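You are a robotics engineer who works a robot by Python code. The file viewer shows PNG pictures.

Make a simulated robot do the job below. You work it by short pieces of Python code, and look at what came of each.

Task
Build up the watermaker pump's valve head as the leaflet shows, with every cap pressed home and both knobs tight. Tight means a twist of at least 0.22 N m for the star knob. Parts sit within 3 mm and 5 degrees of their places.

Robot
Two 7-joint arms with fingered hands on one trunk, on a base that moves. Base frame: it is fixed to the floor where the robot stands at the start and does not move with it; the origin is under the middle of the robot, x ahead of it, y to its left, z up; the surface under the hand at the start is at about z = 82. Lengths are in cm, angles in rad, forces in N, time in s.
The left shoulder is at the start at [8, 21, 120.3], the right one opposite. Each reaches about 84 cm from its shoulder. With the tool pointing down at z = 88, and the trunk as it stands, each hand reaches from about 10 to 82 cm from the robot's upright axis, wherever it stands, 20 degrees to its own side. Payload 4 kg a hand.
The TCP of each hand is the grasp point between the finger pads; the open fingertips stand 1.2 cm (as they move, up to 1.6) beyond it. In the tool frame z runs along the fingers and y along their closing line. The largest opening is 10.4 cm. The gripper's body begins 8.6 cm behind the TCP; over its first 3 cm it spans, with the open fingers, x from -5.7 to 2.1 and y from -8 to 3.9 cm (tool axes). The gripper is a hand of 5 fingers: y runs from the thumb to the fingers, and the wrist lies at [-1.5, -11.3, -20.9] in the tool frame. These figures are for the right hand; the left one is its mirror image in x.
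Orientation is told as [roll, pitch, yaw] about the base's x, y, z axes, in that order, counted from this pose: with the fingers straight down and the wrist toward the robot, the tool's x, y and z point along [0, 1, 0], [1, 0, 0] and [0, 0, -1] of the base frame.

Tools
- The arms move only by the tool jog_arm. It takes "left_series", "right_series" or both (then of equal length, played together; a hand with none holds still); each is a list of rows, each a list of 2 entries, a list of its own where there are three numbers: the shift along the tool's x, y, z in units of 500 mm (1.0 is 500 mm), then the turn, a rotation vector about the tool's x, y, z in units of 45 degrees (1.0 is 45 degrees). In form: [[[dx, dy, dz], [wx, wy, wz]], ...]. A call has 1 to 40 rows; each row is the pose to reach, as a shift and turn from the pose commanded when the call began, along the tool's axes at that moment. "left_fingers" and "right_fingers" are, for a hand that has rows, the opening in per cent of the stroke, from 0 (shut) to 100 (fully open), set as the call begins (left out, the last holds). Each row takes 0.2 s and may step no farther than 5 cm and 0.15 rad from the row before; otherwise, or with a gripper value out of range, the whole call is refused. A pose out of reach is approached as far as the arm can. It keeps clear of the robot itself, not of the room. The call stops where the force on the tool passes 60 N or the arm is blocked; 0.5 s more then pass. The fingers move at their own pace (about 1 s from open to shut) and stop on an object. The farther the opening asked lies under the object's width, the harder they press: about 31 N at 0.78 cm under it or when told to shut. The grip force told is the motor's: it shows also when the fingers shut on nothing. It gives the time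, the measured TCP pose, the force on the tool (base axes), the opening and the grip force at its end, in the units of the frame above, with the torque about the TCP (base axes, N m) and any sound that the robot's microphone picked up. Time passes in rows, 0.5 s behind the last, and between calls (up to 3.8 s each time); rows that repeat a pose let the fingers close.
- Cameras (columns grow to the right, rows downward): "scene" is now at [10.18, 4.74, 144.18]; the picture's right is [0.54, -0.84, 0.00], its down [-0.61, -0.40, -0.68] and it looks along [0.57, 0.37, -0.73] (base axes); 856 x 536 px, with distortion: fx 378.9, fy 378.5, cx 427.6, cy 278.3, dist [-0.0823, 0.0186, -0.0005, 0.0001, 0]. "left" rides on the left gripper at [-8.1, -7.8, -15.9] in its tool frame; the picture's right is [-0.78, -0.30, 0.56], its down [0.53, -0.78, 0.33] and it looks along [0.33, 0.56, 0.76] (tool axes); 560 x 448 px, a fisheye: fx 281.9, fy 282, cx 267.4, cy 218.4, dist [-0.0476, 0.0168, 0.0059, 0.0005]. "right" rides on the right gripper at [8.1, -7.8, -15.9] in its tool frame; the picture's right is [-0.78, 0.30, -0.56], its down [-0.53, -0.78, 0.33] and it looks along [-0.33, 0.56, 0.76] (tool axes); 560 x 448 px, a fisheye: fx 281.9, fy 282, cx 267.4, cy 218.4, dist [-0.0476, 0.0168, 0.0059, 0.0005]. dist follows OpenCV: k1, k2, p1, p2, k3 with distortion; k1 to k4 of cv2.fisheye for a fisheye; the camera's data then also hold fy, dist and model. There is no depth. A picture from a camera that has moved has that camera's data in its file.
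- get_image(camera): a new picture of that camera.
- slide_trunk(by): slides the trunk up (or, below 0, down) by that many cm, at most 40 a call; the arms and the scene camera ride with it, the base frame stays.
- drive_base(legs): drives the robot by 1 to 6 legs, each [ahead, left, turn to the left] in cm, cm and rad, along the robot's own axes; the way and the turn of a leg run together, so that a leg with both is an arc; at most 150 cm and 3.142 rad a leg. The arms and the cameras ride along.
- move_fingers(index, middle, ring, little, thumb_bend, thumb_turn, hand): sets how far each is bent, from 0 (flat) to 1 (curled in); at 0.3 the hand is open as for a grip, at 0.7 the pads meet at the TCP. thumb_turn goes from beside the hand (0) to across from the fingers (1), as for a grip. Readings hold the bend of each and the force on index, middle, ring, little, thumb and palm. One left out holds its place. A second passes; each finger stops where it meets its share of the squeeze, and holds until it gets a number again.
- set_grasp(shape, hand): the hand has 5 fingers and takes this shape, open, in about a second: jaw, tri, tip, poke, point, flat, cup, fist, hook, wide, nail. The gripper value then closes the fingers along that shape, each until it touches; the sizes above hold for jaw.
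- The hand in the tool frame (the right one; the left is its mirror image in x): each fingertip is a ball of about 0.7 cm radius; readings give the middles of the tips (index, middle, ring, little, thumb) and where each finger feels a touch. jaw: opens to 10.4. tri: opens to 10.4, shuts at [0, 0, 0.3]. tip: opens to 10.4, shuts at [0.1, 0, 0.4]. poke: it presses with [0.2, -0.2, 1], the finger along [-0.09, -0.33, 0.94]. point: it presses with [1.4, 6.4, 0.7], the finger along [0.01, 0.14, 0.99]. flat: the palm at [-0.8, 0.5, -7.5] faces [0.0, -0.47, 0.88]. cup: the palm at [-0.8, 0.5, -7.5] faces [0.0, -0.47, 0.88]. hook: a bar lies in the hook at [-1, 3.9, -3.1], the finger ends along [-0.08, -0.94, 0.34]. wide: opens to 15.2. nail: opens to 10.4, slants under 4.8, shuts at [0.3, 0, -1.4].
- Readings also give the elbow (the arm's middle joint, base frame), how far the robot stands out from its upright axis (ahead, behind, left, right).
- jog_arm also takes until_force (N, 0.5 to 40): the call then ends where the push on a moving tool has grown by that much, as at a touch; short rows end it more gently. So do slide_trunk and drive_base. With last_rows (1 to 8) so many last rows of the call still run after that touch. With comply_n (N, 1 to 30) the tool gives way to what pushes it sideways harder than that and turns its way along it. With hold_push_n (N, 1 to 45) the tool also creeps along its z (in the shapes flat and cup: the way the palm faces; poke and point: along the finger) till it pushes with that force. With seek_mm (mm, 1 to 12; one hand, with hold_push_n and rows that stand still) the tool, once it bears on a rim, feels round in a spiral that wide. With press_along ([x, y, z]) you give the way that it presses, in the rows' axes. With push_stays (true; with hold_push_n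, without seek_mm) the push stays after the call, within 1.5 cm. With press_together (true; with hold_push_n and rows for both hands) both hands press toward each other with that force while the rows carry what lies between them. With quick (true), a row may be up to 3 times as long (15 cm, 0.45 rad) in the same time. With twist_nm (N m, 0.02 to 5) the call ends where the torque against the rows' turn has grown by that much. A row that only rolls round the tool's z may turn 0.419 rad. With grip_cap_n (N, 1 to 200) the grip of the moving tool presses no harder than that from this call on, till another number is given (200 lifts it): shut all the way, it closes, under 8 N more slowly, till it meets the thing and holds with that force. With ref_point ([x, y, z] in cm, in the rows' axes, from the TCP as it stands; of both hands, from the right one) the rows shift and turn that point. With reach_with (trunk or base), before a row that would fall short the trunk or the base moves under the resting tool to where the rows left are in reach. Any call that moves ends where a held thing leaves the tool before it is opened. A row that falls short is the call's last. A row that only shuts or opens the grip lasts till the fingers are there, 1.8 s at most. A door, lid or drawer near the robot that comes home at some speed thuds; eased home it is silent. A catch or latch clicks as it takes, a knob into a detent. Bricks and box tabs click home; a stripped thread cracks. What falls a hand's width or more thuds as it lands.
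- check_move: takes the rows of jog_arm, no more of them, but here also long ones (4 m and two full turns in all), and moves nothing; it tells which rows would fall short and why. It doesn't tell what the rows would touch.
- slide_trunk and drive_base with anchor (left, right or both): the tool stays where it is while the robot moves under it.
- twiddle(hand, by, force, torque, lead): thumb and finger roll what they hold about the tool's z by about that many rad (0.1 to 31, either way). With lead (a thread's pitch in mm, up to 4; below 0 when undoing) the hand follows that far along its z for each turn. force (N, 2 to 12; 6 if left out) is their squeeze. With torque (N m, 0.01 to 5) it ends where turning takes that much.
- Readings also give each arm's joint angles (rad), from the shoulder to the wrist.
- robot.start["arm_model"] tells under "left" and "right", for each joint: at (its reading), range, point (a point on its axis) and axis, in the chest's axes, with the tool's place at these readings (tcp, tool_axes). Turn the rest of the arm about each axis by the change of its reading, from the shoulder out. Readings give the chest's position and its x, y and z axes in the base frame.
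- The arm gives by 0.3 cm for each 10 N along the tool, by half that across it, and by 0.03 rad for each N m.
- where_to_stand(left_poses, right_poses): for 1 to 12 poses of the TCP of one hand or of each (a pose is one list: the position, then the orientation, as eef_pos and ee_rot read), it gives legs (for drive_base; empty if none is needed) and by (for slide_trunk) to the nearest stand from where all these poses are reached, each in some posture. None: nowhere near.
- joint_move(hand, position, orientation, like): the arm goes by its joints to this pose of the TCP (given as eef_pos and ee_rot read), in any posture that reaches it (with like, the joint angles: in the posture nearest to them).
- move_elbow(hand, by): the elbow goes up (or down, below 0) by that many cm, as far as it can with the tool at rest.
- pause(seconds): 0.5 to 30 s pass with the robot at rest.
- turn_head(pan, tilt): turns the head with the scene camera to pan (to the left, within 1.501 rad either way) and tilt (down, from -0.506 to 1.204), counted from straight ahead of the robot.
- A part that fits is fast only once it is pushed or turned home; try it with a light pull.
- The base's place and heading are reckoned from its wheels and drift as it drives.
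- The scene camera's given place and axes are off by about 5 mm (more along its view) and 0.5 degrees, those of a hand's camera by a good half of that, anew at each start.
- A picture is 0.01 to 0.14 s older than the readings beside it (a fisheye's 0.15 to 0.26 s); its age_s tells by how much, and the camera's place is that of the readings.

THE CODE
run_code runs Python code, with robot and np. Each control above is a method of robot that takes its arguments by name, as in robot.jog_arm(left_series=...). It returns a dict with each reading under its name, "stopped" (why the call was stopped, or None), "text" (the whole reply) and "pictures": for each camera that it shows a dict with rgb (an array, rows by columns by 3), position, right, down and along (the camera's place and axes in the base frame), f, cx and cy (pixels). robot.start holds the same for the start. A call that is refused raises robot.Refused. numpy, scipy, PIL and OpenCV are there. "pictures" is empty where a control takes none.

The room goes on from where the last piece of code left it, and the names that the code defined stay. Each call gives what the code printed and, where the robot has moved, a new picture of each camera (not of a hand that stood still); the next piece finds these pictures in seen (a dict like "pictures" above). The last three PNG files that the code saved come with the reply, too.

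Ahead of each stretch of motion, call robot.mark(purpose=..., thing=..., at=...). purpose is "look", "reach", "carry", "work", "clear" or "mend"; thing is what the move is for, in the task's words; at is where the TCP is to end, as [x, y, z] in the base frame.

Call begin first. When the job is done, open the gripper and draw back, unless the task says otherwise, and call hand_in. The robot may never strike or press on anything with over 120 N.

Request:
begin()

```text
The code runs in /workdir/runs/start0.
t: 0.0
left_eef_pos: [33.21, 43.45, 111.28]
left_ee_rot: [-0.002, 0.0, 0.0]
left_wrist_force: [0.1, 0.0, 1.3]
left_wrist_torque: [-0.02, 0.0, -0.01]
left_width: 10.39
left_grasp_force: 0.2
left_shape: jaw
left_bend: [0.3, 0.3, 0.3, 0.3, 0.3, 0.97]
left_finger forces: [0.0, 0.0, 0.0, 0.2, 0.0, 0.0]
left_fingertips: [[-0.6, 5.87, 0.37], [1.09, 5.88, 0.46], [2.8, 5.99, -0.06], [4.36, 5.7, -1.87], [0.04, -6.0, 0.13]]
left_joint angles: [-1.534, -1.161, 2.52, 1.967, 1.381, -1.925, 0.038]
left_elbow: [6.02, 47.66, 106.94]
right_eef_pos: [52.68, 1.25, 113.82]
right_ee_rot: [-0.001, 0.001, -0.001]
right_wrist_force: [-0.4, -0.3, -0.5]
right_wrist_torque: [0.01, 0.02, 0.04]
right_width: 10.34
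right_grasp_force: 0.0
right_shape: jaw
right_bend: [0.3, 0.3, 0.3, 0.3, 0.3, 0.97]
right_finger forces: [0.0, 0.1, 0.0, 0.0, 0.1, 0.0]
right_fingertips: [[0.61, 5.85, 0.32], [-1.07, 5.89, 0.4], [-2.82, 5.86, 0.01], [-4.35, 5.75, -1.88], [-0.03, -5.9, 0.21]]
right_joint angles: [-0.691, 1.201, 0.185, 1.48, -0.564, -2.014, 0.154]
right_elbow: [28.72, -3.42, 107.7]
trunk travel left (down, up): [-57.8, 26.2]
robot x, y, heading: [-0.13, 0.05, 0.001]
stands out: [60.3, 27.0, 54.5, 29.9]
chest position: [0.27, 0.16, 120.3]
chest axes: [[1.0, 0.0, -0.002], [0.0, 1.0, -0.0018], [0.002, 0.0018, 1.0]]
head pan, tilt: [0.576, 0.819]
at 0 s; pictures: scene, right, left
```

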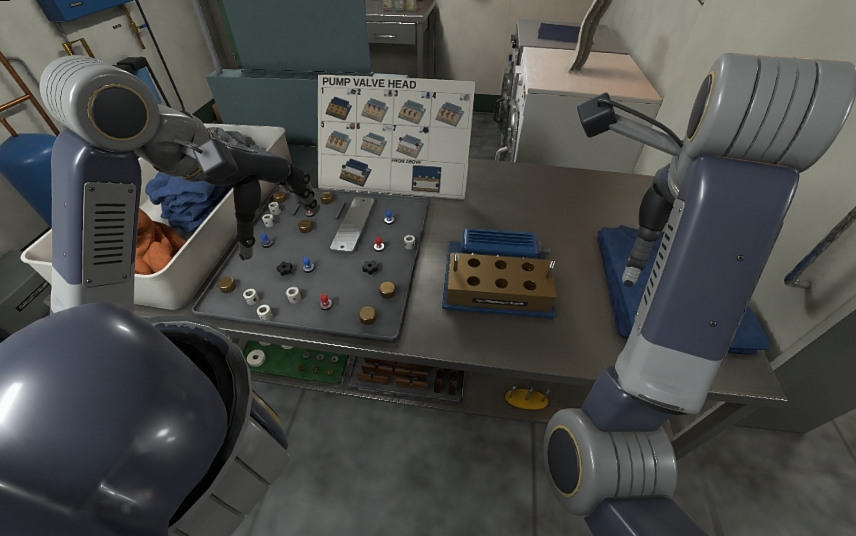

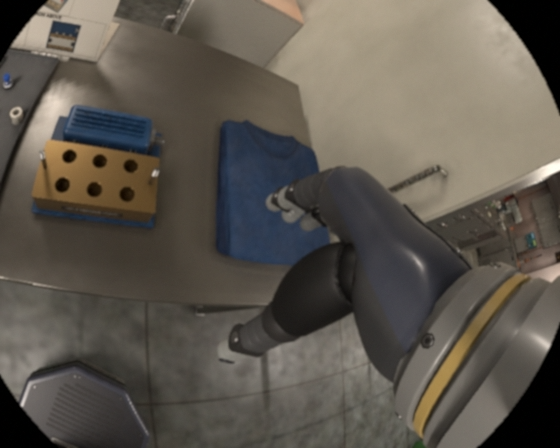

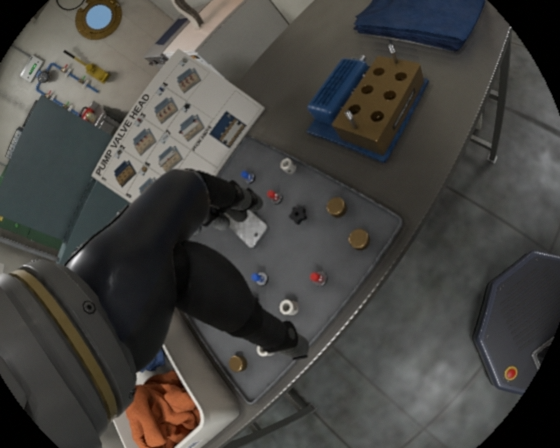

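```python
import numpy as np, cv2
from PIL import Image
print(robot.start.keys())
for k,v in robot.start['pictures'].items():
    print(k,{a:b for a,b in v.items() if a!='rgb'})
print(robot.start['arm_model'])
def crop(rgb,x0,y0,x1,y1,s,name):
    im=cv2.resize(rgb[y0:y1,x0:x1],None,fx=s,fy=s,interpolation=cv2.INTER_CUBIC)
    Image.fromarray(im).save(name)
sc=robot.start['pictures']['scene']['rgb']
crop(sc,310,65,485,205,7,'a.png')
crop(sc,185,175,440,350,5,'b.png')
crop(sc,430,215,580,325,7,'c.png')
```

```text
dict_keys(['stopped', 'text', 't', 'left_eef_pos', 'left_ee_rot', 'left_wrist_force', 'left_wrist_torque', 'left_width', 'left_grasp_force', 'left_shape', 'left_bend', 'left_finger forces', 'left_fingertips', 'left_joint angles', 'left_elbow', 'right_eef_pos', 'right_ee_rot', 'right_wrist_force', 'right_wrist_torque', 'right_width', 'right_grasp_force', 'right_shape', 'right_bend', 'right_finger forces', 'right_fingertips', 'right_joint angles', 'right_elbow', 'trunk travel left (down, up)', 'robot x, y, heading', 'stands out', 'chest position', 'chest axes', 'head pan, tilt', 'pictures', 'arm_model'])
scene {'position': array([ 10.18,   4.74, 144.18]), 'right': array([ 5.448e-01, -8.385e-01,  4.000e-04]), 'down': array([-0.6138, -0.3992, -0.6811]), 'along': array([ 0.5713,  0.3709, -0.7322]), 'f': 378.9, 'cx': 427.6, 'cy': 278.3, 'fy': 378.5, 'dist': array([-0.0823,  0.0186, -0.0005,  0.0001,  0.    ]), 'model': 'radial', 'age_s': 0.03}
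right {'position': array([ 44.99,   9.37, 129.91]), 'right': array([ 0.2957, -0.7755,  0.5579]), 'down': array([-0.7782, -0.5343, -0.3302]), 'along': array([ 0.5541, -0.3365, -0.7614]), 'f': 281.9, 'cx': 267.4, 'cy': 218.4, 'fy': 282.0, 'dist': array([-0.0476,  0.0168,  0.0059,  0.0005]), 'model': 'fisheye', 'age_s': 0.221}
left {'position': array([ 25.41,  35.38, 127.27]), 'right': array([-0.2963, -0.7787, -0.553 ]), 'down': array([-0.7782,  0.5325, -0.3329]), 'along': array([ 0.5537,  0.3317, -0.7638]), 'f': 281.9, 'cx': 267.4, 'cy': 218.4, 'fy': 282.0, 'dist': array([-0.0476,  0.0168,  0.0059,  0.0005]), 'model': 'fisheye', 'age_s': 0.245}
{'left': {'at': [-1.53362, -1.16064, 2.51991, 1.96768, 1.38021, -1.9258, 0.0384], 'range': [[-1.8675, 1.8675], [-1.15192, 2.16421], [-2.56563, 2.56563], [0.03491, 2.56563], [-2.86234, 2.86234], [-2.00713, 2.00713], [-3.00197, 3.00197]], 'point': [[7.74, 20.77, 7.06], [7.76, 20.78, 0.06], [7.46, 29.04, -3.51], [5.62, 47.61, -13.35], [10.4, 45.29, -5.1], [21.36, 44.54, 12.09], [25.58, 44.55, 6.51]], 'axis': [[-0.002, -0.0018, 1.0], [-0.9993, -0.0371, -0.0021], [0.0332, -0.9171, 0.3972], [0.822, -0.201, -0.5329], [-0.5372, 0.037, -0.8426], [-0.0299, -0.9992, -0.0248], [-0.6037, -0.0017, 0.7972]], 'slides': [False, False, False, False, False, False, False], 'tcp': [32.75, 43.08, -8.81], 'tool_axes': [[-0.0007, 1.0, 0.0016], [1.0, 0.0007, 0.0023], [0.0023, 0.0016, -1.0]]}, 'right': {'at': [-0.69063, 1.20096, 0.18448, 1.47952, -0.56444, -2.01341, 0.15376], 'range': [[-1.8675, 1.8675], [-1.15192, 2.16421], [-2.56563, 2.56563], [0.03491, 2.56563], [-2.86234, 2.86234], [-2.00713, 2.00713], [-3.00197, 3.00197]], 'point': [[7.74, -21.23, 6.99], [7.76, -21.22, -0.01], [14.23, -15.87, -3.24], [28.56, -3.55, -12.62], [31.55, -3.4, -3.28], [40.78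, -0.6, 14.7], [45.01, -0.59, 9.12]], 'axis': [[0.002, 0.0018, -1.0], [0.637, -0.7708, -0.0001], [0.7195, 0.5946, -0.3589], [0.5755, -0.7997, -0.1713], [0.4528, 0.1371, 0.881], [0.1219, -0.9883, 0.0912], [0.6042, 0.001, -0.7968]], 'slides': [False, False, False, False, False, False, False], 'tcp': [52.19, 0.93, -6.19], 'tool_axes': [[0.0001, 1.0, 0.0014], [1.0, -0.0001, 0.003], [0.003, 0.0014, -1.0]]}}
at 0 s; pictures: a.png, b.png, c.png
```

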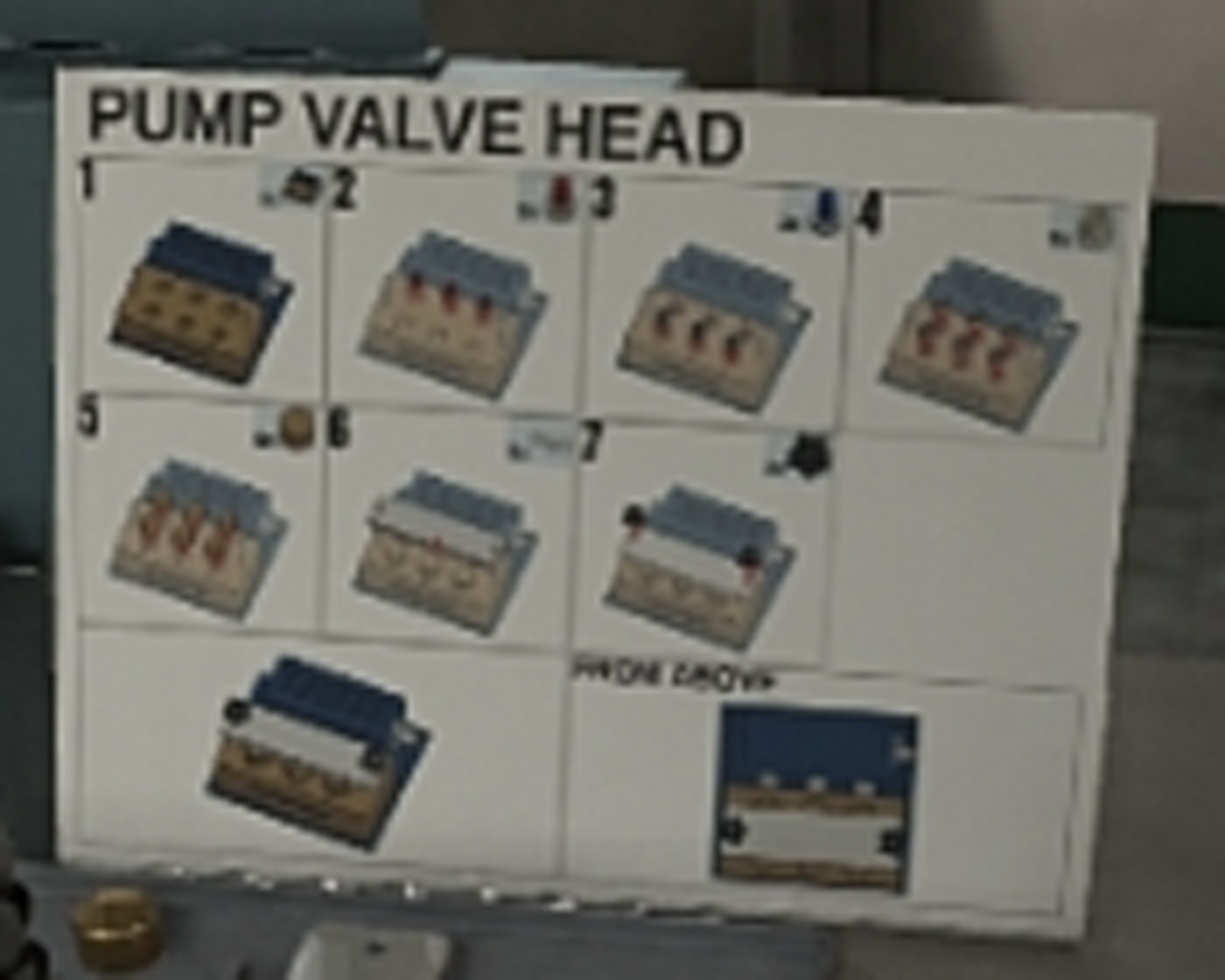

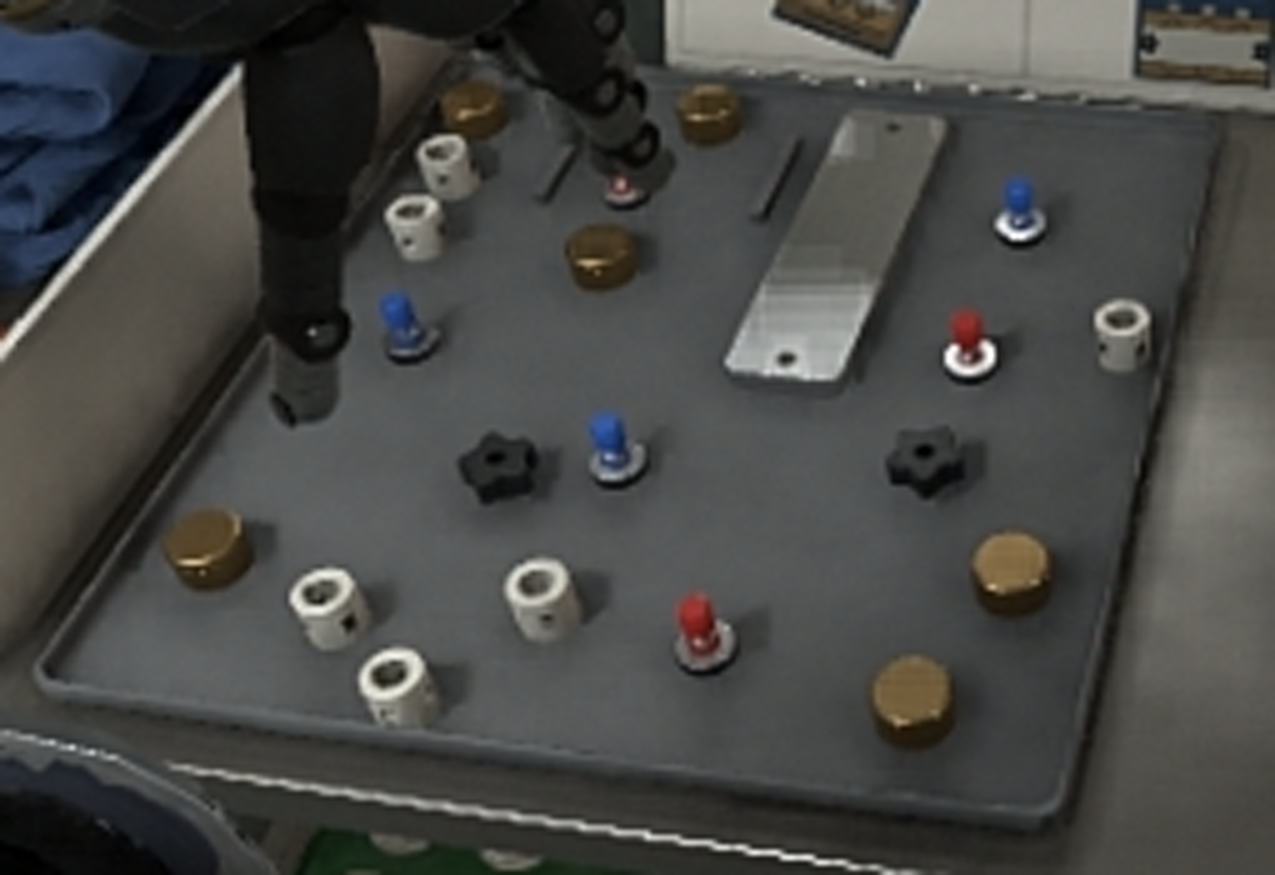

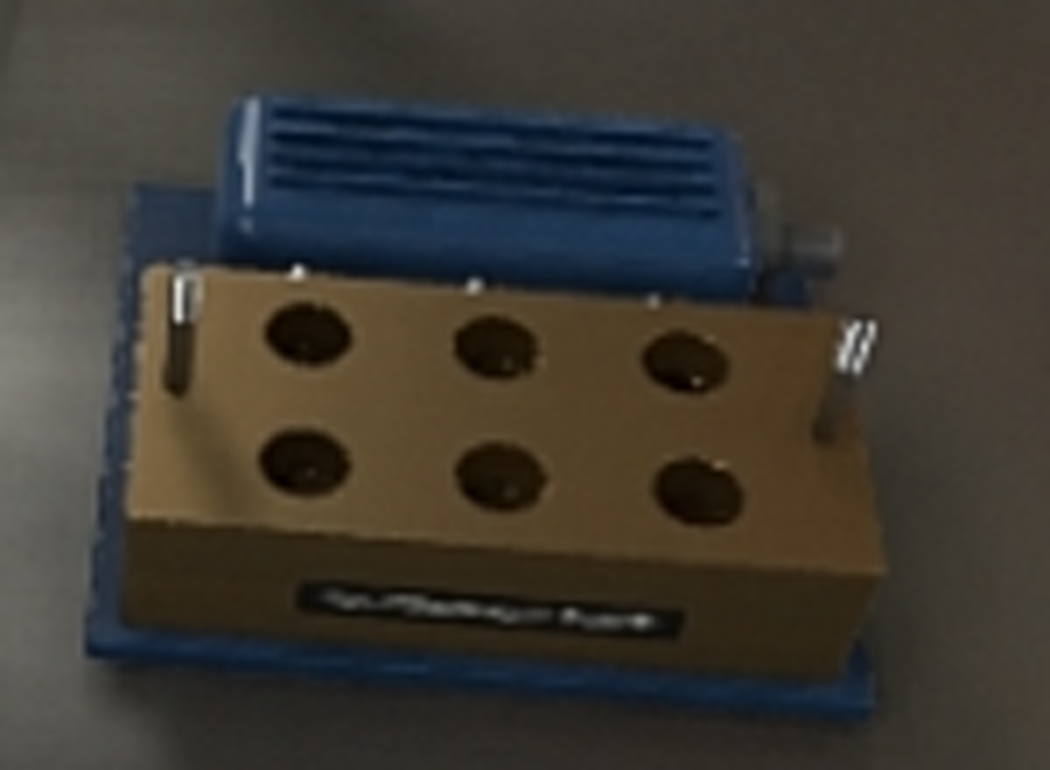

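```python
P0=robot.start['pictures']
crop(P0['left']['rgb'],85,40,275,215,6,'a.png')
crop(P0['left']['rgb'],170,30,440,410,3,'b.png')
crop(P0['right']['rgb'],0,0,190,240,5,'c.png')
def ray(c,uv):
    K=np.array([[c['f'],0,c['cx']],[0,c['fy'],c['cy']],[0,0,1.]])
    p=np.array(uv,float).reshape(-1,1,2)
    if c['model']=='fisheye':
        q=cv2.fisheye.undistortPoints(p,K,np.array(c['dist'],float))
    else:
        q=cv2.undistortPointsIter(p,K,np.array(c['dist'],float),None,None,(3,50,1e-9))
    q=q.reshape(-1,2)
    d=q[:,0:1]*c['right']+q[:,1:2]*c['down']+c['along']
    d=d/np.linalg.norm(d,axis=1,keepdims=True)
    return d if np.ndim(uv)>1 else d[0]
def proj(c,X):
    K=np.array([[c['f'],0,c['cx']],[0,c['fy'],c['cy']],[0,0,1.]])
    X2=np.array(X,float).reshape(-1,3)-c['position']
    Xc=np.stack([X2@c['right'],X2@c['down'],X2@c['along']],1)
    if c['model']=='fisheye':
        r=np.hypot(Xc[:,0],Xc[:,1]); th=np.arctan2(r,Xc[:,2]); k=c['dist']
        td=th*(1+k[0]*th**2+k[1]*th**4+k[2]*th**6+k[3]*th**8)
        s=td/np.maximum(r,1e-9)
        uv=np.stack([c['f']*Xc[:,0]*s+c['cx'],c['fy']*Xc[:,1]*s+c['cy']],1)
    else:
        uv,_=cv2.projectPoints(Xc.reshape(-1,1,3),np.zeros(3),np.zeros(3),K,np.array(c['dist'],float)); uv=uv.reshape(-1,2)
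    return uv if np.ndim(X)>1 else uv[0]
def onz(c,uv,z):
    d=ray(c,uv); t=(z-c['position'][2])/d[...,2]
    return c['position']+d*np.asarray(t)[...,None]
def tri(obs):
    A=np.zeros((3,3));b=np.zeros(3);L=[]
    for c,uv in obs:
        d=ray(c,uv);M=np.eye(3)-np.outer(d,d);A+=M;b+=M@c['position'];L.append((M,c['position']))
    X=np.linalg.solve(A,b)
    return X,[round(float(np.linalg.norm(M@(X-p))),2) for M,p in L]
np.set_printoptions(precision=3,suppress=True,linewidth=150)
import os; print(os.listdir('.'))
```

```text
['now.json', '.link', '.new', 'a.png', '.mark', 'c.png', '.shown', 'printed.txt', 'pics', 'b.png']
at 0 s; pictures: a.png, b.png, c.png
```

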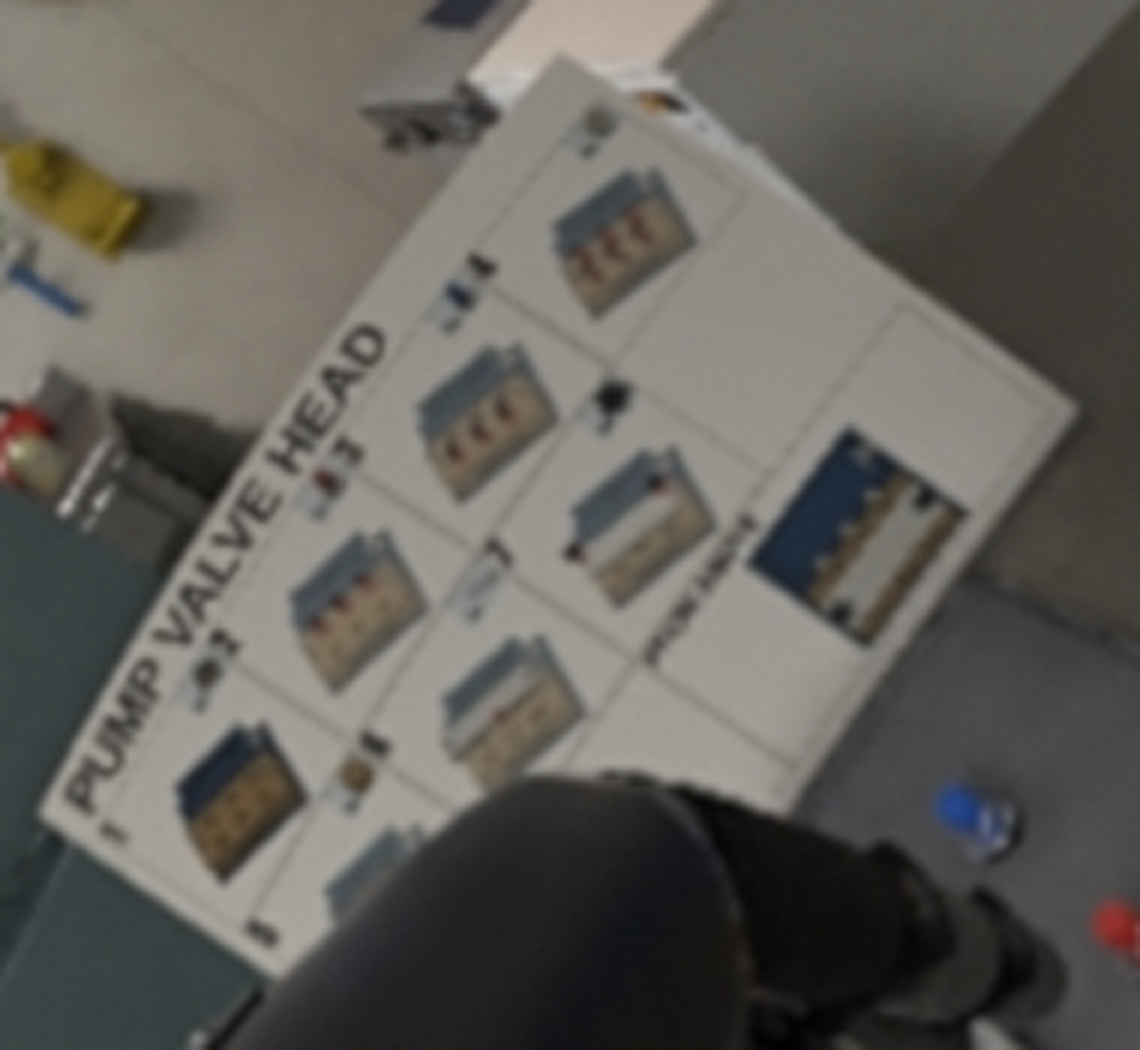

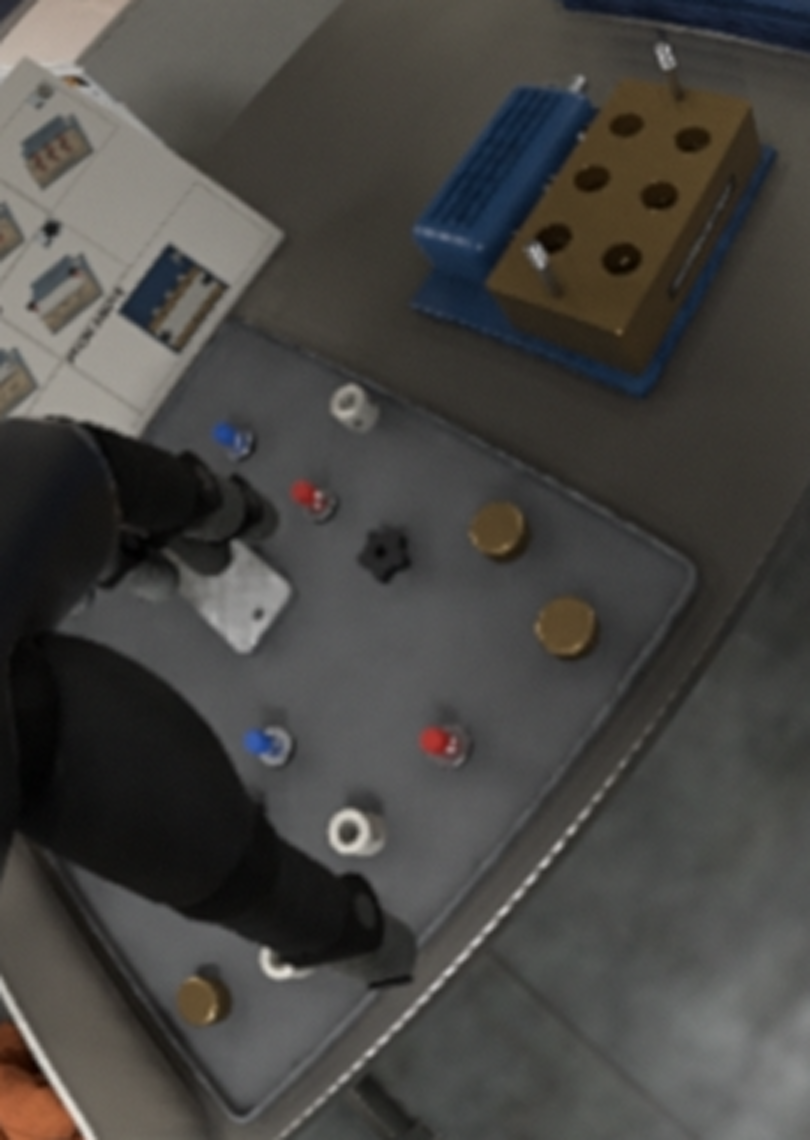

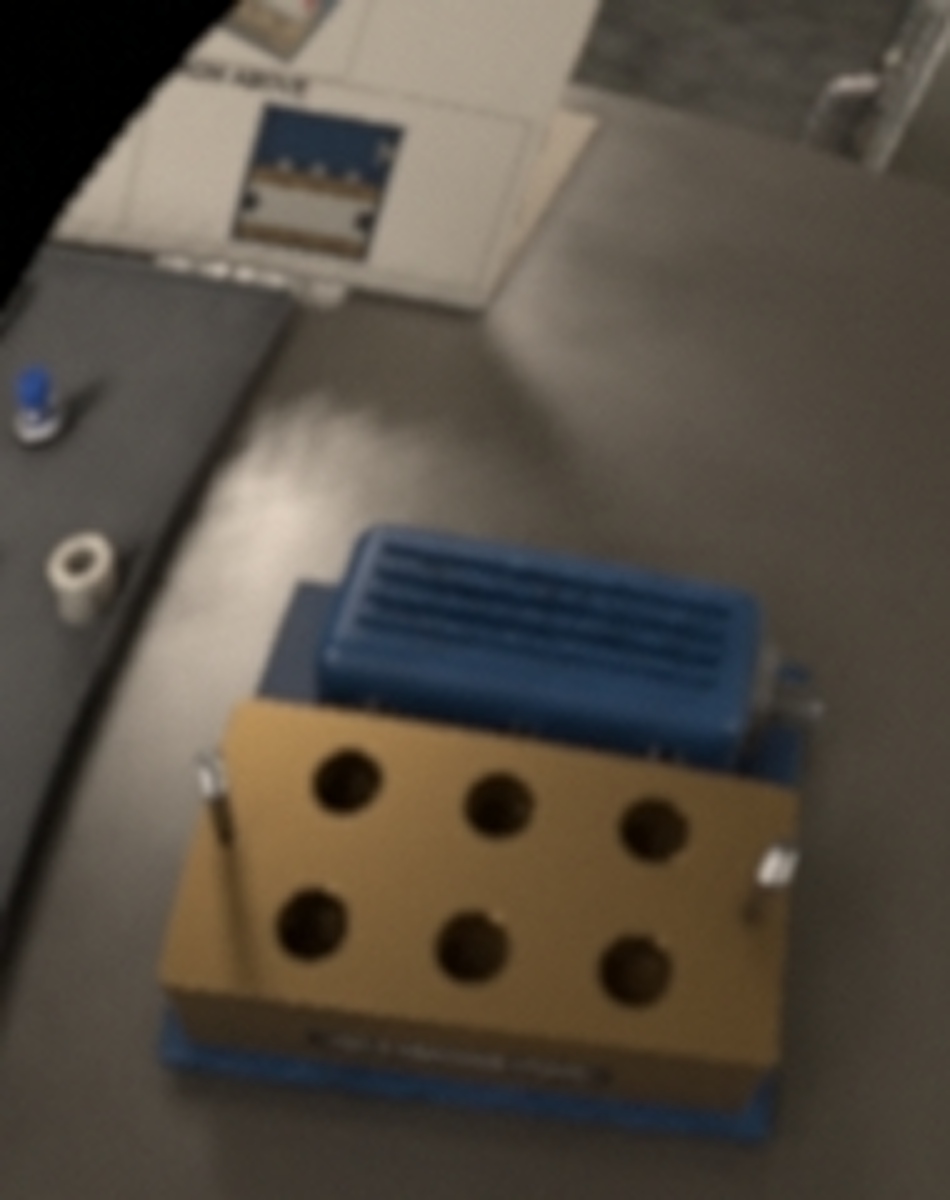

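```python
def px(o,s,p): return (o[0]+(p[0]+.5)/s-.5,o[1]+(p[1]+.5)/s-.5)
S,Rr,Lf=P0['scene'],P0['right'],P0['left']
hs=[(308,333),(497,347),(685,362),(305,463),(501,477),(699,492),(177,393),(825,440),(184,270),(859,324),(127,517),(884,573),(143,265)]
hr=[(348,780),(499,805),(654,829),(312,924),(472,947),(636,970),(229,843),(753,920),(207,765),(779,855),(162,982),(778,1058),(235,701)]
hl=[(552,239),(591,178),(626,125),(621,259),(659,195),(692,139),(557,293),(679,97),(535,246),(664,47),(621,333),(751,98),(488,286)]
for a,b,c in zip(hs,hr,hl):
    o=[(S,px((430,215),7,a)),(Rr,px((0,0),5,b)),(Lf,px((170,30),3,c))]
    print(*tri(o), tri(o[1:])[0])
print('tray')
ts={'cageR':((1122,315),(349,402)),'blueFar':((1019,190),(225,434)),'redFar':((967,323),(303,491)),'knobR':((925,452),(380,551)),'capR1':((1012,563),(497,527)),'capR2':((913,689),(565,627)),'redNear':((695,607),(433,741)),'blueMid':((606,424),(257,741)),'cageMid':((539,581),(349,832)),'capL':((205,540),(199,1001)),'phole':((787,358),(258,613)),'pc1':((840,378),(293,592)),'pc2':((724,370),(245,654)),'trayc':((1058,817),(697,572)),'trayc2':((35,680),(240,1122))}
for k,(a,c) in ts.items():
    print(k,*tri([(S,px((185,175),5,a)),(Lf,px((170,30),3,c))]))
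```

```text
[63.382 27.652 87.98 ] [0.11, 0.06, 0.16] [63.372 27.645 88.091]
[65.869 22.604 88.092] [0.13, 0.08, 0.2] [65.816 22.632 88.258]
[68.52  17.625 87.971] [0.15, 0.07, 0.16] [68.428 17.682 88.177]
[58.692 25.228 87.977] [0.17, 0.06, 0.22] [58.672 25.231 88.174]
[61.247 20.216 88.033] [0.17, 0.05, 0.22] [61.21  20.239 88.251]
[63.919 15.213 87.912] [0.16, 0.06, 0.2] [63.844 15.274 88.151]
[59.243 29.738 87.876] [0.2, 0.18, 0.35] [59.254 29.7   88.057]
[67.971 12.931 87.841] [0.2, 0.13, 0.3] [67.83  13.037 88.153]
[58.907 29.653 92.955] [0.07, 0.13, 0.11] [58.938 29.62  92.945]
[67.576 13.003 92.809] [0.14, 0.1, 0.19] [67.46  13.092 93.011]
[54.178 28.387 87.916] [0.19, 0.09, 0.23] [54.214 28.334 88.063]
[63.993  9.581 88.029] [0.29, 0.09, 0.25] [63.9    9.681 88.425]
[62.918 33.053 88.337] [0.16, 0.08, 0.1] [62.97  32.99  88.376]
tray
cageR [64.605 45.321 85.397] [0.04, 0.04]
blueFar [69.015 54.708 85.967] [0.09, 0.09]
redFar [59.827 50.697 85.999] [0.09, 0.09]
knobR [53.354 48.066 84.504] [0.21, 0.21]
capR1 [50.39  40.97  84.178] [0.21, 0.21]
capR2 [42.883 40.328 83.916] [0.14, 0.14]
redNear [40.404 49.451 85.597] [0.18, 0.18]
blueMid [45.422 59.337 86.685] [0.18, 0.18]
cageMid [38.204 56.519 84.86 ] [0.2, 0.2]
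capL [32.221 71.886 83.571] [0.31, 0.31]
phole [54.744 57.6   84.37 ] [0.18, 0.18]
pc1 [55.135 54.886 83.918] [0.03, 0.03]
pc2 [52.511 59.494 84.415] [0.22, 0.22]
trayc [41.82  32.385 82.622] [0.19, 0.19]
trayc2 [23.387 72.874 82.146] [0.3, 0.3]
at 0 s; pictures: none, as the robot has not moved
```

```python
def topview(c,z,x0,x1,y0,y1,ppc,grid=10):
    xs=x1-(np.arange(int((x1-x0)*ppc))+.5)/ppc; ys=y1-(np.arange(int((y1-y0)*ppc))+.5)/ppc
    X,Y=np.meshgrid(xs,ys,indexing='ij')
    Pw=np.stack([X.ravel(),Y.ravel(),np.full(X.size,z)],1)
    uv=proj(c,Pw).reshape(X.shape+(2,)).astype(np.float32)
    im=cv2.remap(c['rgb'],uv[...,0],uv[...,1],cv2.INTER_CUBIC)
    if grid:
        for x in np.arange(np.ceil(x0/grid)*grid,x1,grid):
            r=int((x1-x)*ppc); cv2.line(im,(0,r),(im.shape[1],r),(0,255,0),1); cv2.putText(im,'%g'%x,(2,r-2),0,.45,(255,255,0),1)
        for y in np.arange(np.ceil(y0/grid)*grid,y1,grid):
            r=int((y1-y)*ppc); cv2.line(im,(r,0),(r,im.shape[0]),(0,255,0),1); cv2.putText(im,'%g'%y,(r+2,12),0,.45,(255,255,0),1)
    return im
Image.fromarray(topview(S,82.4,10,100,-20,110,9)).save('a.png')
Image.fromarray(topview(Lf,82.4,10,100,-20,110,9)).save('b.png')
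print('base', tri([(Lf,(530,252)),(Rr,(75,363))]), onz(Lf,[(530,252),(490,283),(473,335),(492,385)],20),onz(Rr,[(75,363),(32,373),(122,385),(148,433)],20))
print('leaflet', tri([(S,px((310,65),7,(1153,117))),(Lf,px((85,40),6,(560,55)))]), tri([(S,px((310,65),7,(57,68))),(Lf,px((85,40),6,(40,817)))]),tri([(S,px((310,65),7,(1085,937))),(Lf,px((85,40),6,(1078,408)))]))
```

```text
base (array([28.416,  8.911, 60.593]), [3.77, 3.77]) [[24.71  -9.927 20.   ]
 [24.861 10.486 20.   ]
 [11.974 24.826 20.   ]
 [-9.089 25.477 20.   ]] [[ 24.347  10.893  20.   ]
 [ 11.703  24.202  20.   ]
 [ 25.111  -8.35   20.   ]
 [  9.665 -24.434  20.   ]]
leaflet (array([103.38 ,  50.717, 108.311]), [0.24, 0.24]) (array([ 85.407,  89.128, 108.372]), [0.33, 0.33]) (array([89.527, 43.99 , 82.365]), [0.01, 0.01])
at 0 s; pictures: a.png, b.png
```

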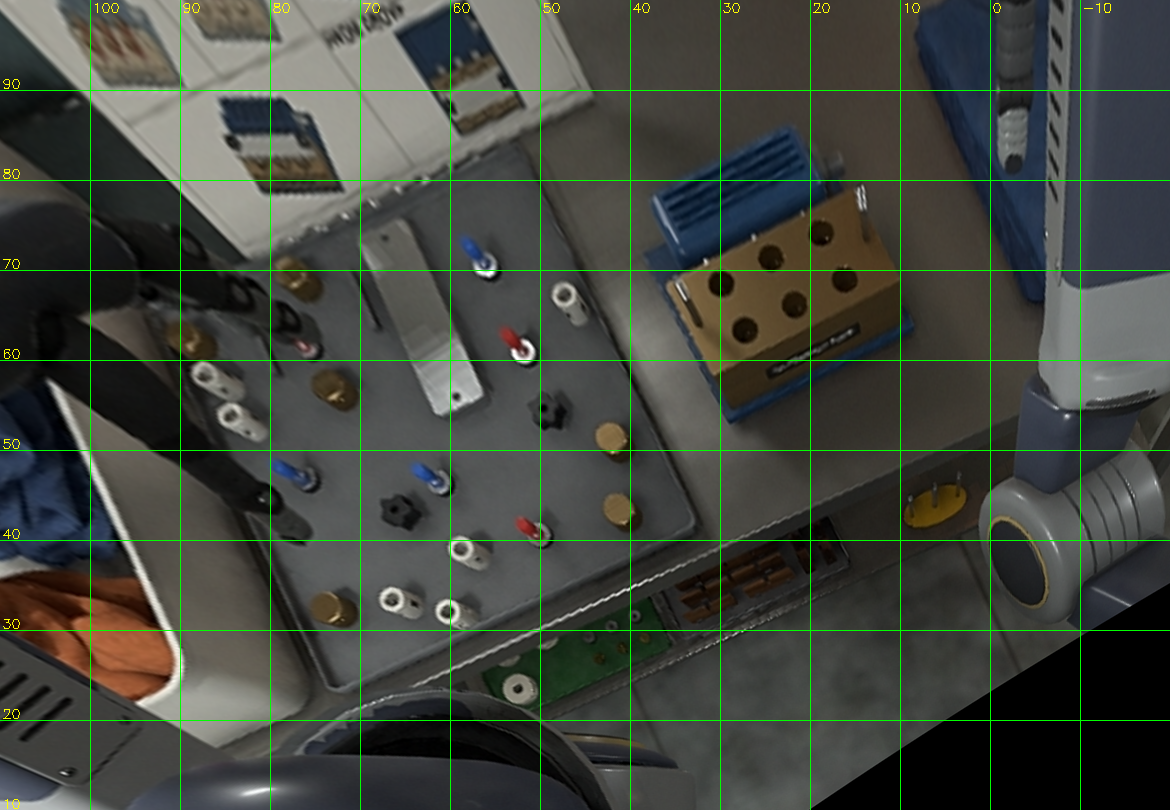

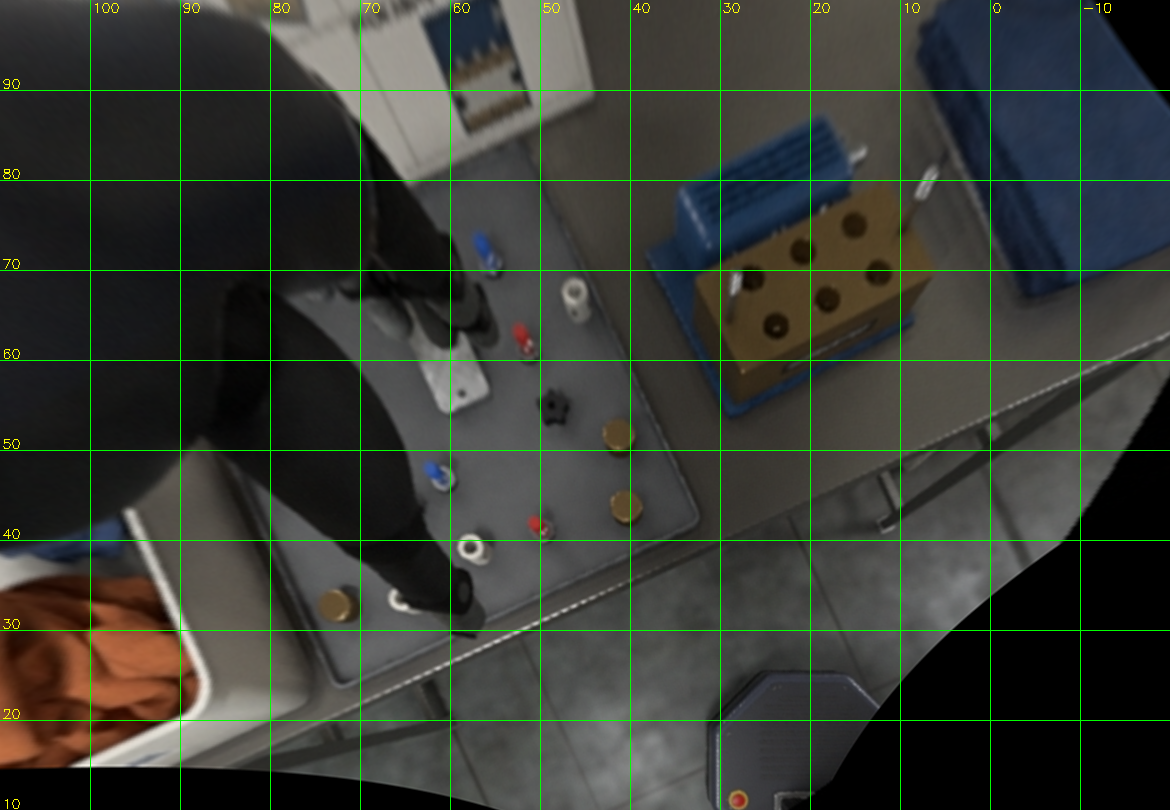

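```python
from scipy.spatial.transform import Rotation as Ro
from scipy.optimize import least_squares
AM=robot.start['arm_model']['right']
R0=np.array([[0,1,0],[1,0,0],[0,0,-1.]]).T
def Rof(rpy): return Ro.from_euler('xyz',rpy).as_matrix()@R0
def rpyof(R): return Ro.from_matrix(R@R0.T).as_euler('xyz')
def fk(q,M=AM):
    R=np.eye(3);t=np.zeros(3);pts=[]
    for i in range(7):
        a=np.array(M['axis'][i]);a=a/np.linalg.norm(a);p=np.array(M['point'][i])
        pts.append(R@p+t)
        Ri=Ro.from_rotvec(a*(q[i]-M['at'][i])).as_matrix()
        t=R@(p-Ri@p)+t;R=R@Ri
    return R@np.array(M['tcp'])+t,R@np.array(M['tool_axes']).T,pts
rng=np.array(AM['range'])
def ik(p,R,q0=None):
    q0=np.array([-0.2,1.0,0.2,1.2,-0.3,-1.2,0.]) if q0 is None else q0
    mid=rng.mean(1);hw=(rng[:,1]-rng[:,0])/2
    def f(q):
        a,B,_=fk(q)
        return np.r_[(a-p),30*Ro.from_matrix(R.T@B).as_rotvec(),0.3*((q-mid)/hw)**3]
    s=least_squares(f,np.clip(q0,rng[:,0]+.01,rng[:,1]-.01),bounds=(rng[:,0],rng[:,1]))
    return s.x,np.linalg.norm(s.fun[:6])
crop(sc,0,90,320,340,4,'a.png')
crop(P0['left']['rgb'],60,310,300,448,5,'b.png')
parts0=dict(capFL=(61.3,87.6),cage1=(56.7,84.6),blueL=(46.6,76),capFar=(68.3,76),capL=(32,72),cageN=(31.5,58.6),capR2=(42.9,40.3),blueFar=(69.8,55.7),h1=(63.4,27.6),h6=(63.9,15.2),stR=(68,13))
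for (bx,by,hd) in [(0,38,0.55),(2,34,0.7),(3,32,0.6),(0,40,0.44)]:
    Rb=Ro.from_euler('z',hd).as_matrix();sh=np.array([bx,by,0])+Rb@[8,-21,0]
    print('stand',bx,by,hd,'u',round(bx*.906+by*.423,1),'sh',sh)
    for k,(x,y) in parts0.items():
        yaw=np.arctan2(y-sh[1],x-sh[0])
        z=85 if k[0] not in 'hs' else 92
        p=Rb.T@(np.array([x-bx,y-by,z-118]));q,e=ik(p,Rb.T@Rof([0,0,yaw]))
        print('  ',k,round(yaw,2),round(np.hypot(x-sh[0],y-sh[1])),q.round(2),round(e,2))
```

```text
stand 0 38 0.55 u 16.1 sh [17.797 24.278  0.   ]
   capFL 0.97 77 [-0.41  1.35  0.99  0.03 -0.96 -0.63 -0.04] 6.01
   cage1 1.0 72 [-0.44  1.35  0.75  0.03 -0.72 -0.71 -0.05] 1.73
   blueL 1.06 59 [-0.    1.03 -1.09  1.06  0.61 -1.07  0.43] 0.0
   capFar 0.8 72 [-0.24  1.35  0.79  0.03 -0.76 -0.7  -0.05] 2.14
   capL 1.28 50 [ 0.09  0.94 -1.34  1.52  0.56 -1.19  0.62] 0.0
   cageN 1.19 37 [ 0.61  0.82 -1.67  2.02  0.42 -1.31  0.72] 0.0
   capR2 0.57 30 [-0.49 -0.15  0.5   2.25  0.07 -1.47  0.02] 0.0
   blueFar 0.54 61 [-0.4   1.04  1.04  0.98 -0.58 -1.06 -0.45] 0.0
   h1 0.07 46 [-0.38  1.27  1.51  1.77 -0.78 -1.28 -0.93] 0.0
   h6 -0.19 47 [-0.09  1.26  1.49  1.72 -0.78 -1.27 -0.9 ] 0.0
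   stR -0.22 51 [ 0.04  1.24  1.41  1.53 -0.79 -1.24 -0.79] 0.0
stand 2 34 0.7 u 16.2 sh [21.647 23.092  0.   ]
   capFL 1.02 76 [-0.31  1.35  0.95  0.03 -0.92 -0.65 -0.04] 5.06
   cage1 1.05 71 [-0.34  1.35  0.64  0.03 -0.61 -0.72 -0.05] 0.89
   blueL 1.13 58 [ 0.11  1.02 -1.11  1.1   0.61 -1.08  0.45] 0.0
   capFar 0.85 71 [-0.14  1.35  0.59  0.03 -0.56 -0.73 -0.05] 0.65
   capL 1.36 50 [ 0.15  0.94 -1.34  1.52  0.56 -1.19  0.62] 0.0
   cageN 1.3 37 [ 0.65  0.82 -1.67  2.02  0.42 -1.31  0.72] 0.0
   capR2 0.68 27 [-0.48 -0.27  0.5   2.32  0.09 -1.44  0.07] 0.0
   blueFar 0.6 58 [-0.39  1.02  1.13  1.13 -0.58 -1.1  -0.53] 0.0
   h1 0.11 42 [-0.35  1.29  1.57  1.92 -0.76 -1.3  -1.02] 0.0
   h6 -0.18 43 [-0.04  1.28  1.56  1.88 -0.77 -1.29 -1.  ] 0.0
   stR -0.21 47 [ 0.09  1.26  1.48  1.71 -0.78 -1.27 -0.89] 0.0
stand 3 32 0.6 u 16.3 sh [21.46  19.185  0.   ]
   capFL 1.04 79 [-0.44  1.35  1.05  0.03 -1.02 -0.6  -0.04] 8.03
   cage1 1.08 74 [-0.47  1.35  0.9   0.03 -0.87 -0.67 -0.04] 3.87
   blueL 1.15 62 [-0.15  1.06 -0.98  0.88  0.6  -1.03  0.35] 0.0
   capFar 0.88 74 [-0.27  1.35  0.87  0.03 -0.84 -0.68 -0.04] 3.28
   capL 1.37 54 [-0.08  0.97 -1.24  1.34  0.59 -1.14  0.55] 0.0
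   cageN 1.32 41 [ 0.39  0.85 -1.56  1.88  0.47 -1.28  0.7 ] 0.0
   capR2 0.78 30 [-0.48 -0.12  0.35  2.24  0.06 -1.48 -0.02] 0.0
   blueFar 0.65 61 [-0.45  1.04  1.04  0.99 -0.57 -1.07 -0.46] 0.0
   h1 0.2 43 [-0.52  1.28  1.56  1.89 -0.77 -1.29 -1.  ] 0.0
   h6 -0.09 43 [-0.23  1.28  1.56  1.9  -0.77 -1.3  -1.  ] 0.0
   stR -0.13 47 [-0.1   1.26  1.49  1.72 -0.78 -1.27 -0.9 ] 0.0
stand 0 40 0.44 u 16.9 sh [16.183 24.408  0.   ]
   capFL 0.95 78 [-0.51  1.35  1.01  0.03 -0.98 -0.62 -0.04] 6.72
   cage1 0.98 73 [-0.53  1.35  0.81  0.03 -0.78 -0.69 -0.05] 2.39
   blueL 1.04 60 [-0.11  1.03 -1.06  1.02  0.61 -1.06  0.41] 0.0
   capFar 0.78 73 [-0.33  1.35  0.86  0.03 -0.82 -0.68 -0.05] 3.03
   capL 1.25 50 [ 0.    0.94 -1.33  1.51  0.57 -1.19  0.61] 0.0
   cageN 1.15 37 [ 0.52  0.82 -1.65  2.    0.43 -1.31  0.71] 0.0
   capR2 0.54 31 [-0.44 -0.08  0.39  2.21  0.05 -1.49 -0.02] 0.0
   blueFar 0.53 62 [-0.44  1.06  0.98  0.89 -0.57 -1.04 -0.41] 0.0
   h1 0.07 47 [-0.45  1.26  1.48  1.7  -0.78 -1.27 -0.89] 0.0
   h6 -0.19 49 [-0.17  1.25  1.46  1.65 -0.78 -1.26 -0.86] 0.0
   stR -0.22 53 [-0.03  1.23  1.37  1.46 -0.78 -1.23 -0.75] 0.0
at 0 s; pictures: a.png, b.png
```

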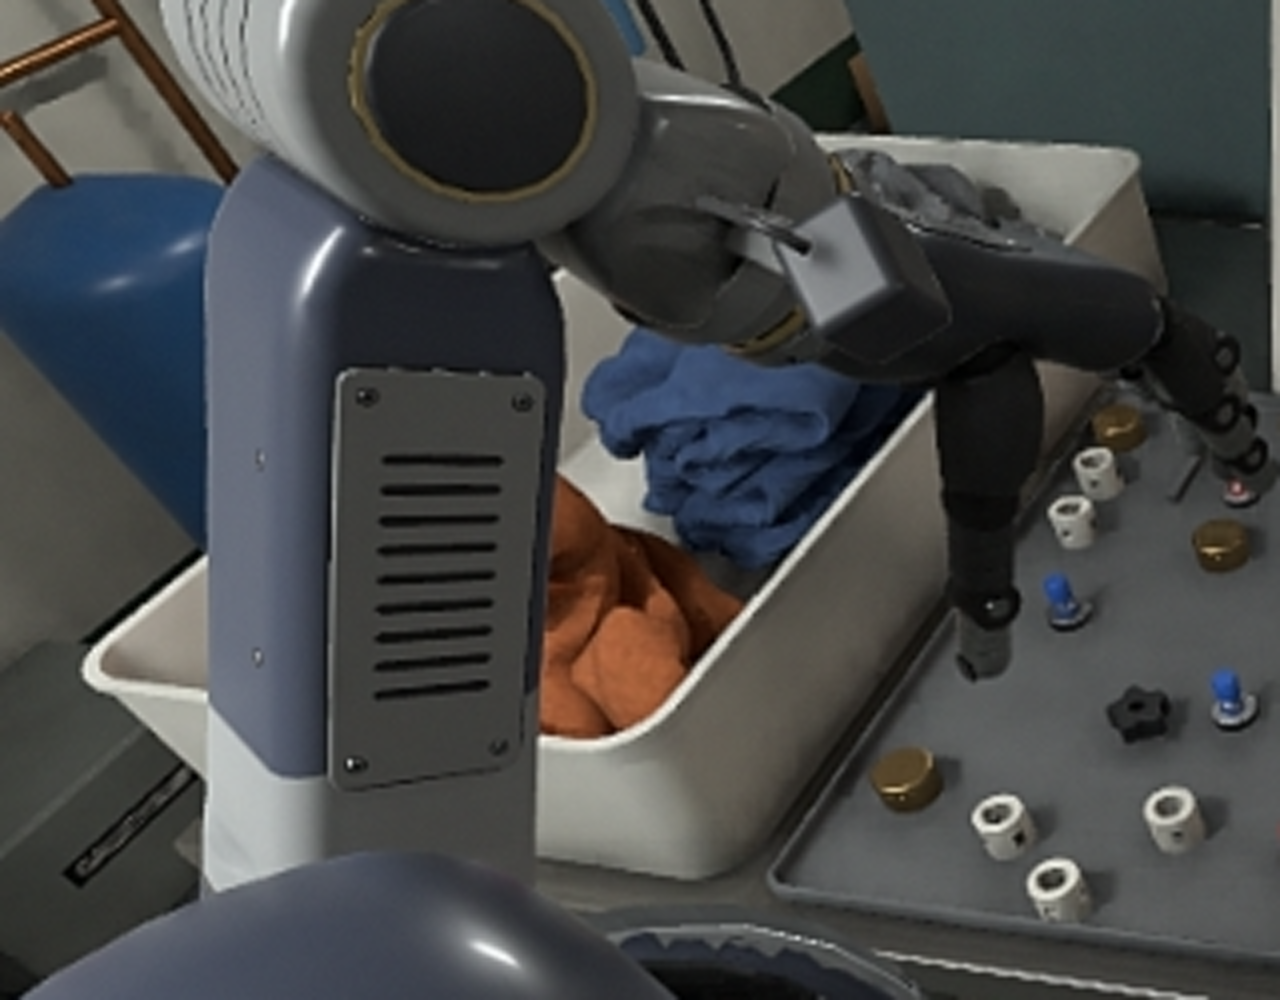

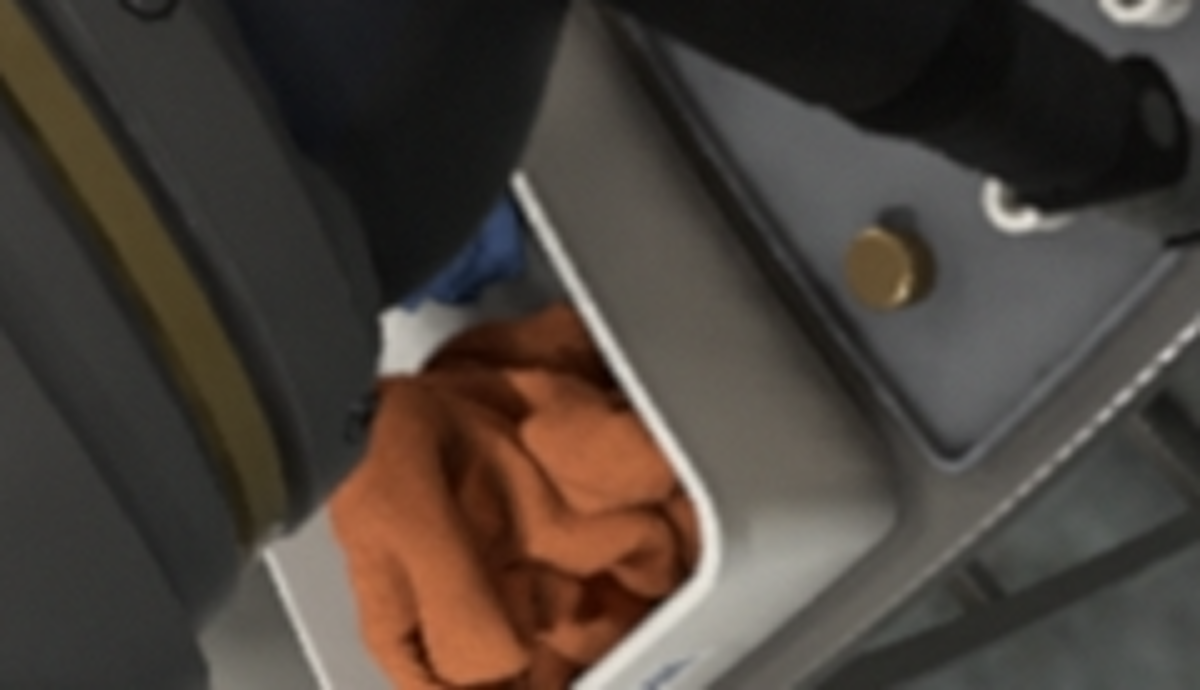

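```python
print('rim',tri([(S,px((0,90),4,(655,722))),(Lf,px((60,310),5,(712,530)))]))
for z in (93,95):
    print(z,onz(S,[px((0,90),4,p) for p in [(665,705),(930,395),(1135,158),(90,670)]],z), onz(Lf,[px((60,310),5,p) for p in [(700,495),(517,178)]],z))
a=topview(Lf,0,-40,90,-40,130,5,20); b=topview(S,0,-40,90,-40,130,5,20)
Image.fromarray(np.vstack([a,b])).save('a.png')
```

```text
rim (array([23.522, 74.041, 93.802]), [0.04, 0.04])
93 [[ 24.68   75.894  93.   ]
 [ 49.246  87.158  93.   ]
 [ 78.035 100.83   93.   ]
 [  8.412 105.898  93.   ]] [[24.875 74.993 93.   ]
 [38.967 81.363 93.   ]]
95 [[ 24.114  73.114  95.   ]
 [ 47.72   83.938  95.   ]
 [ 75.384  97.075  95.   ]
 [  8.481 101.945  95.   ]] [[24.906 72.681 95.   ]
 [38.176 78.679 95.   ]]
at 0 s; pictures: a.png
```

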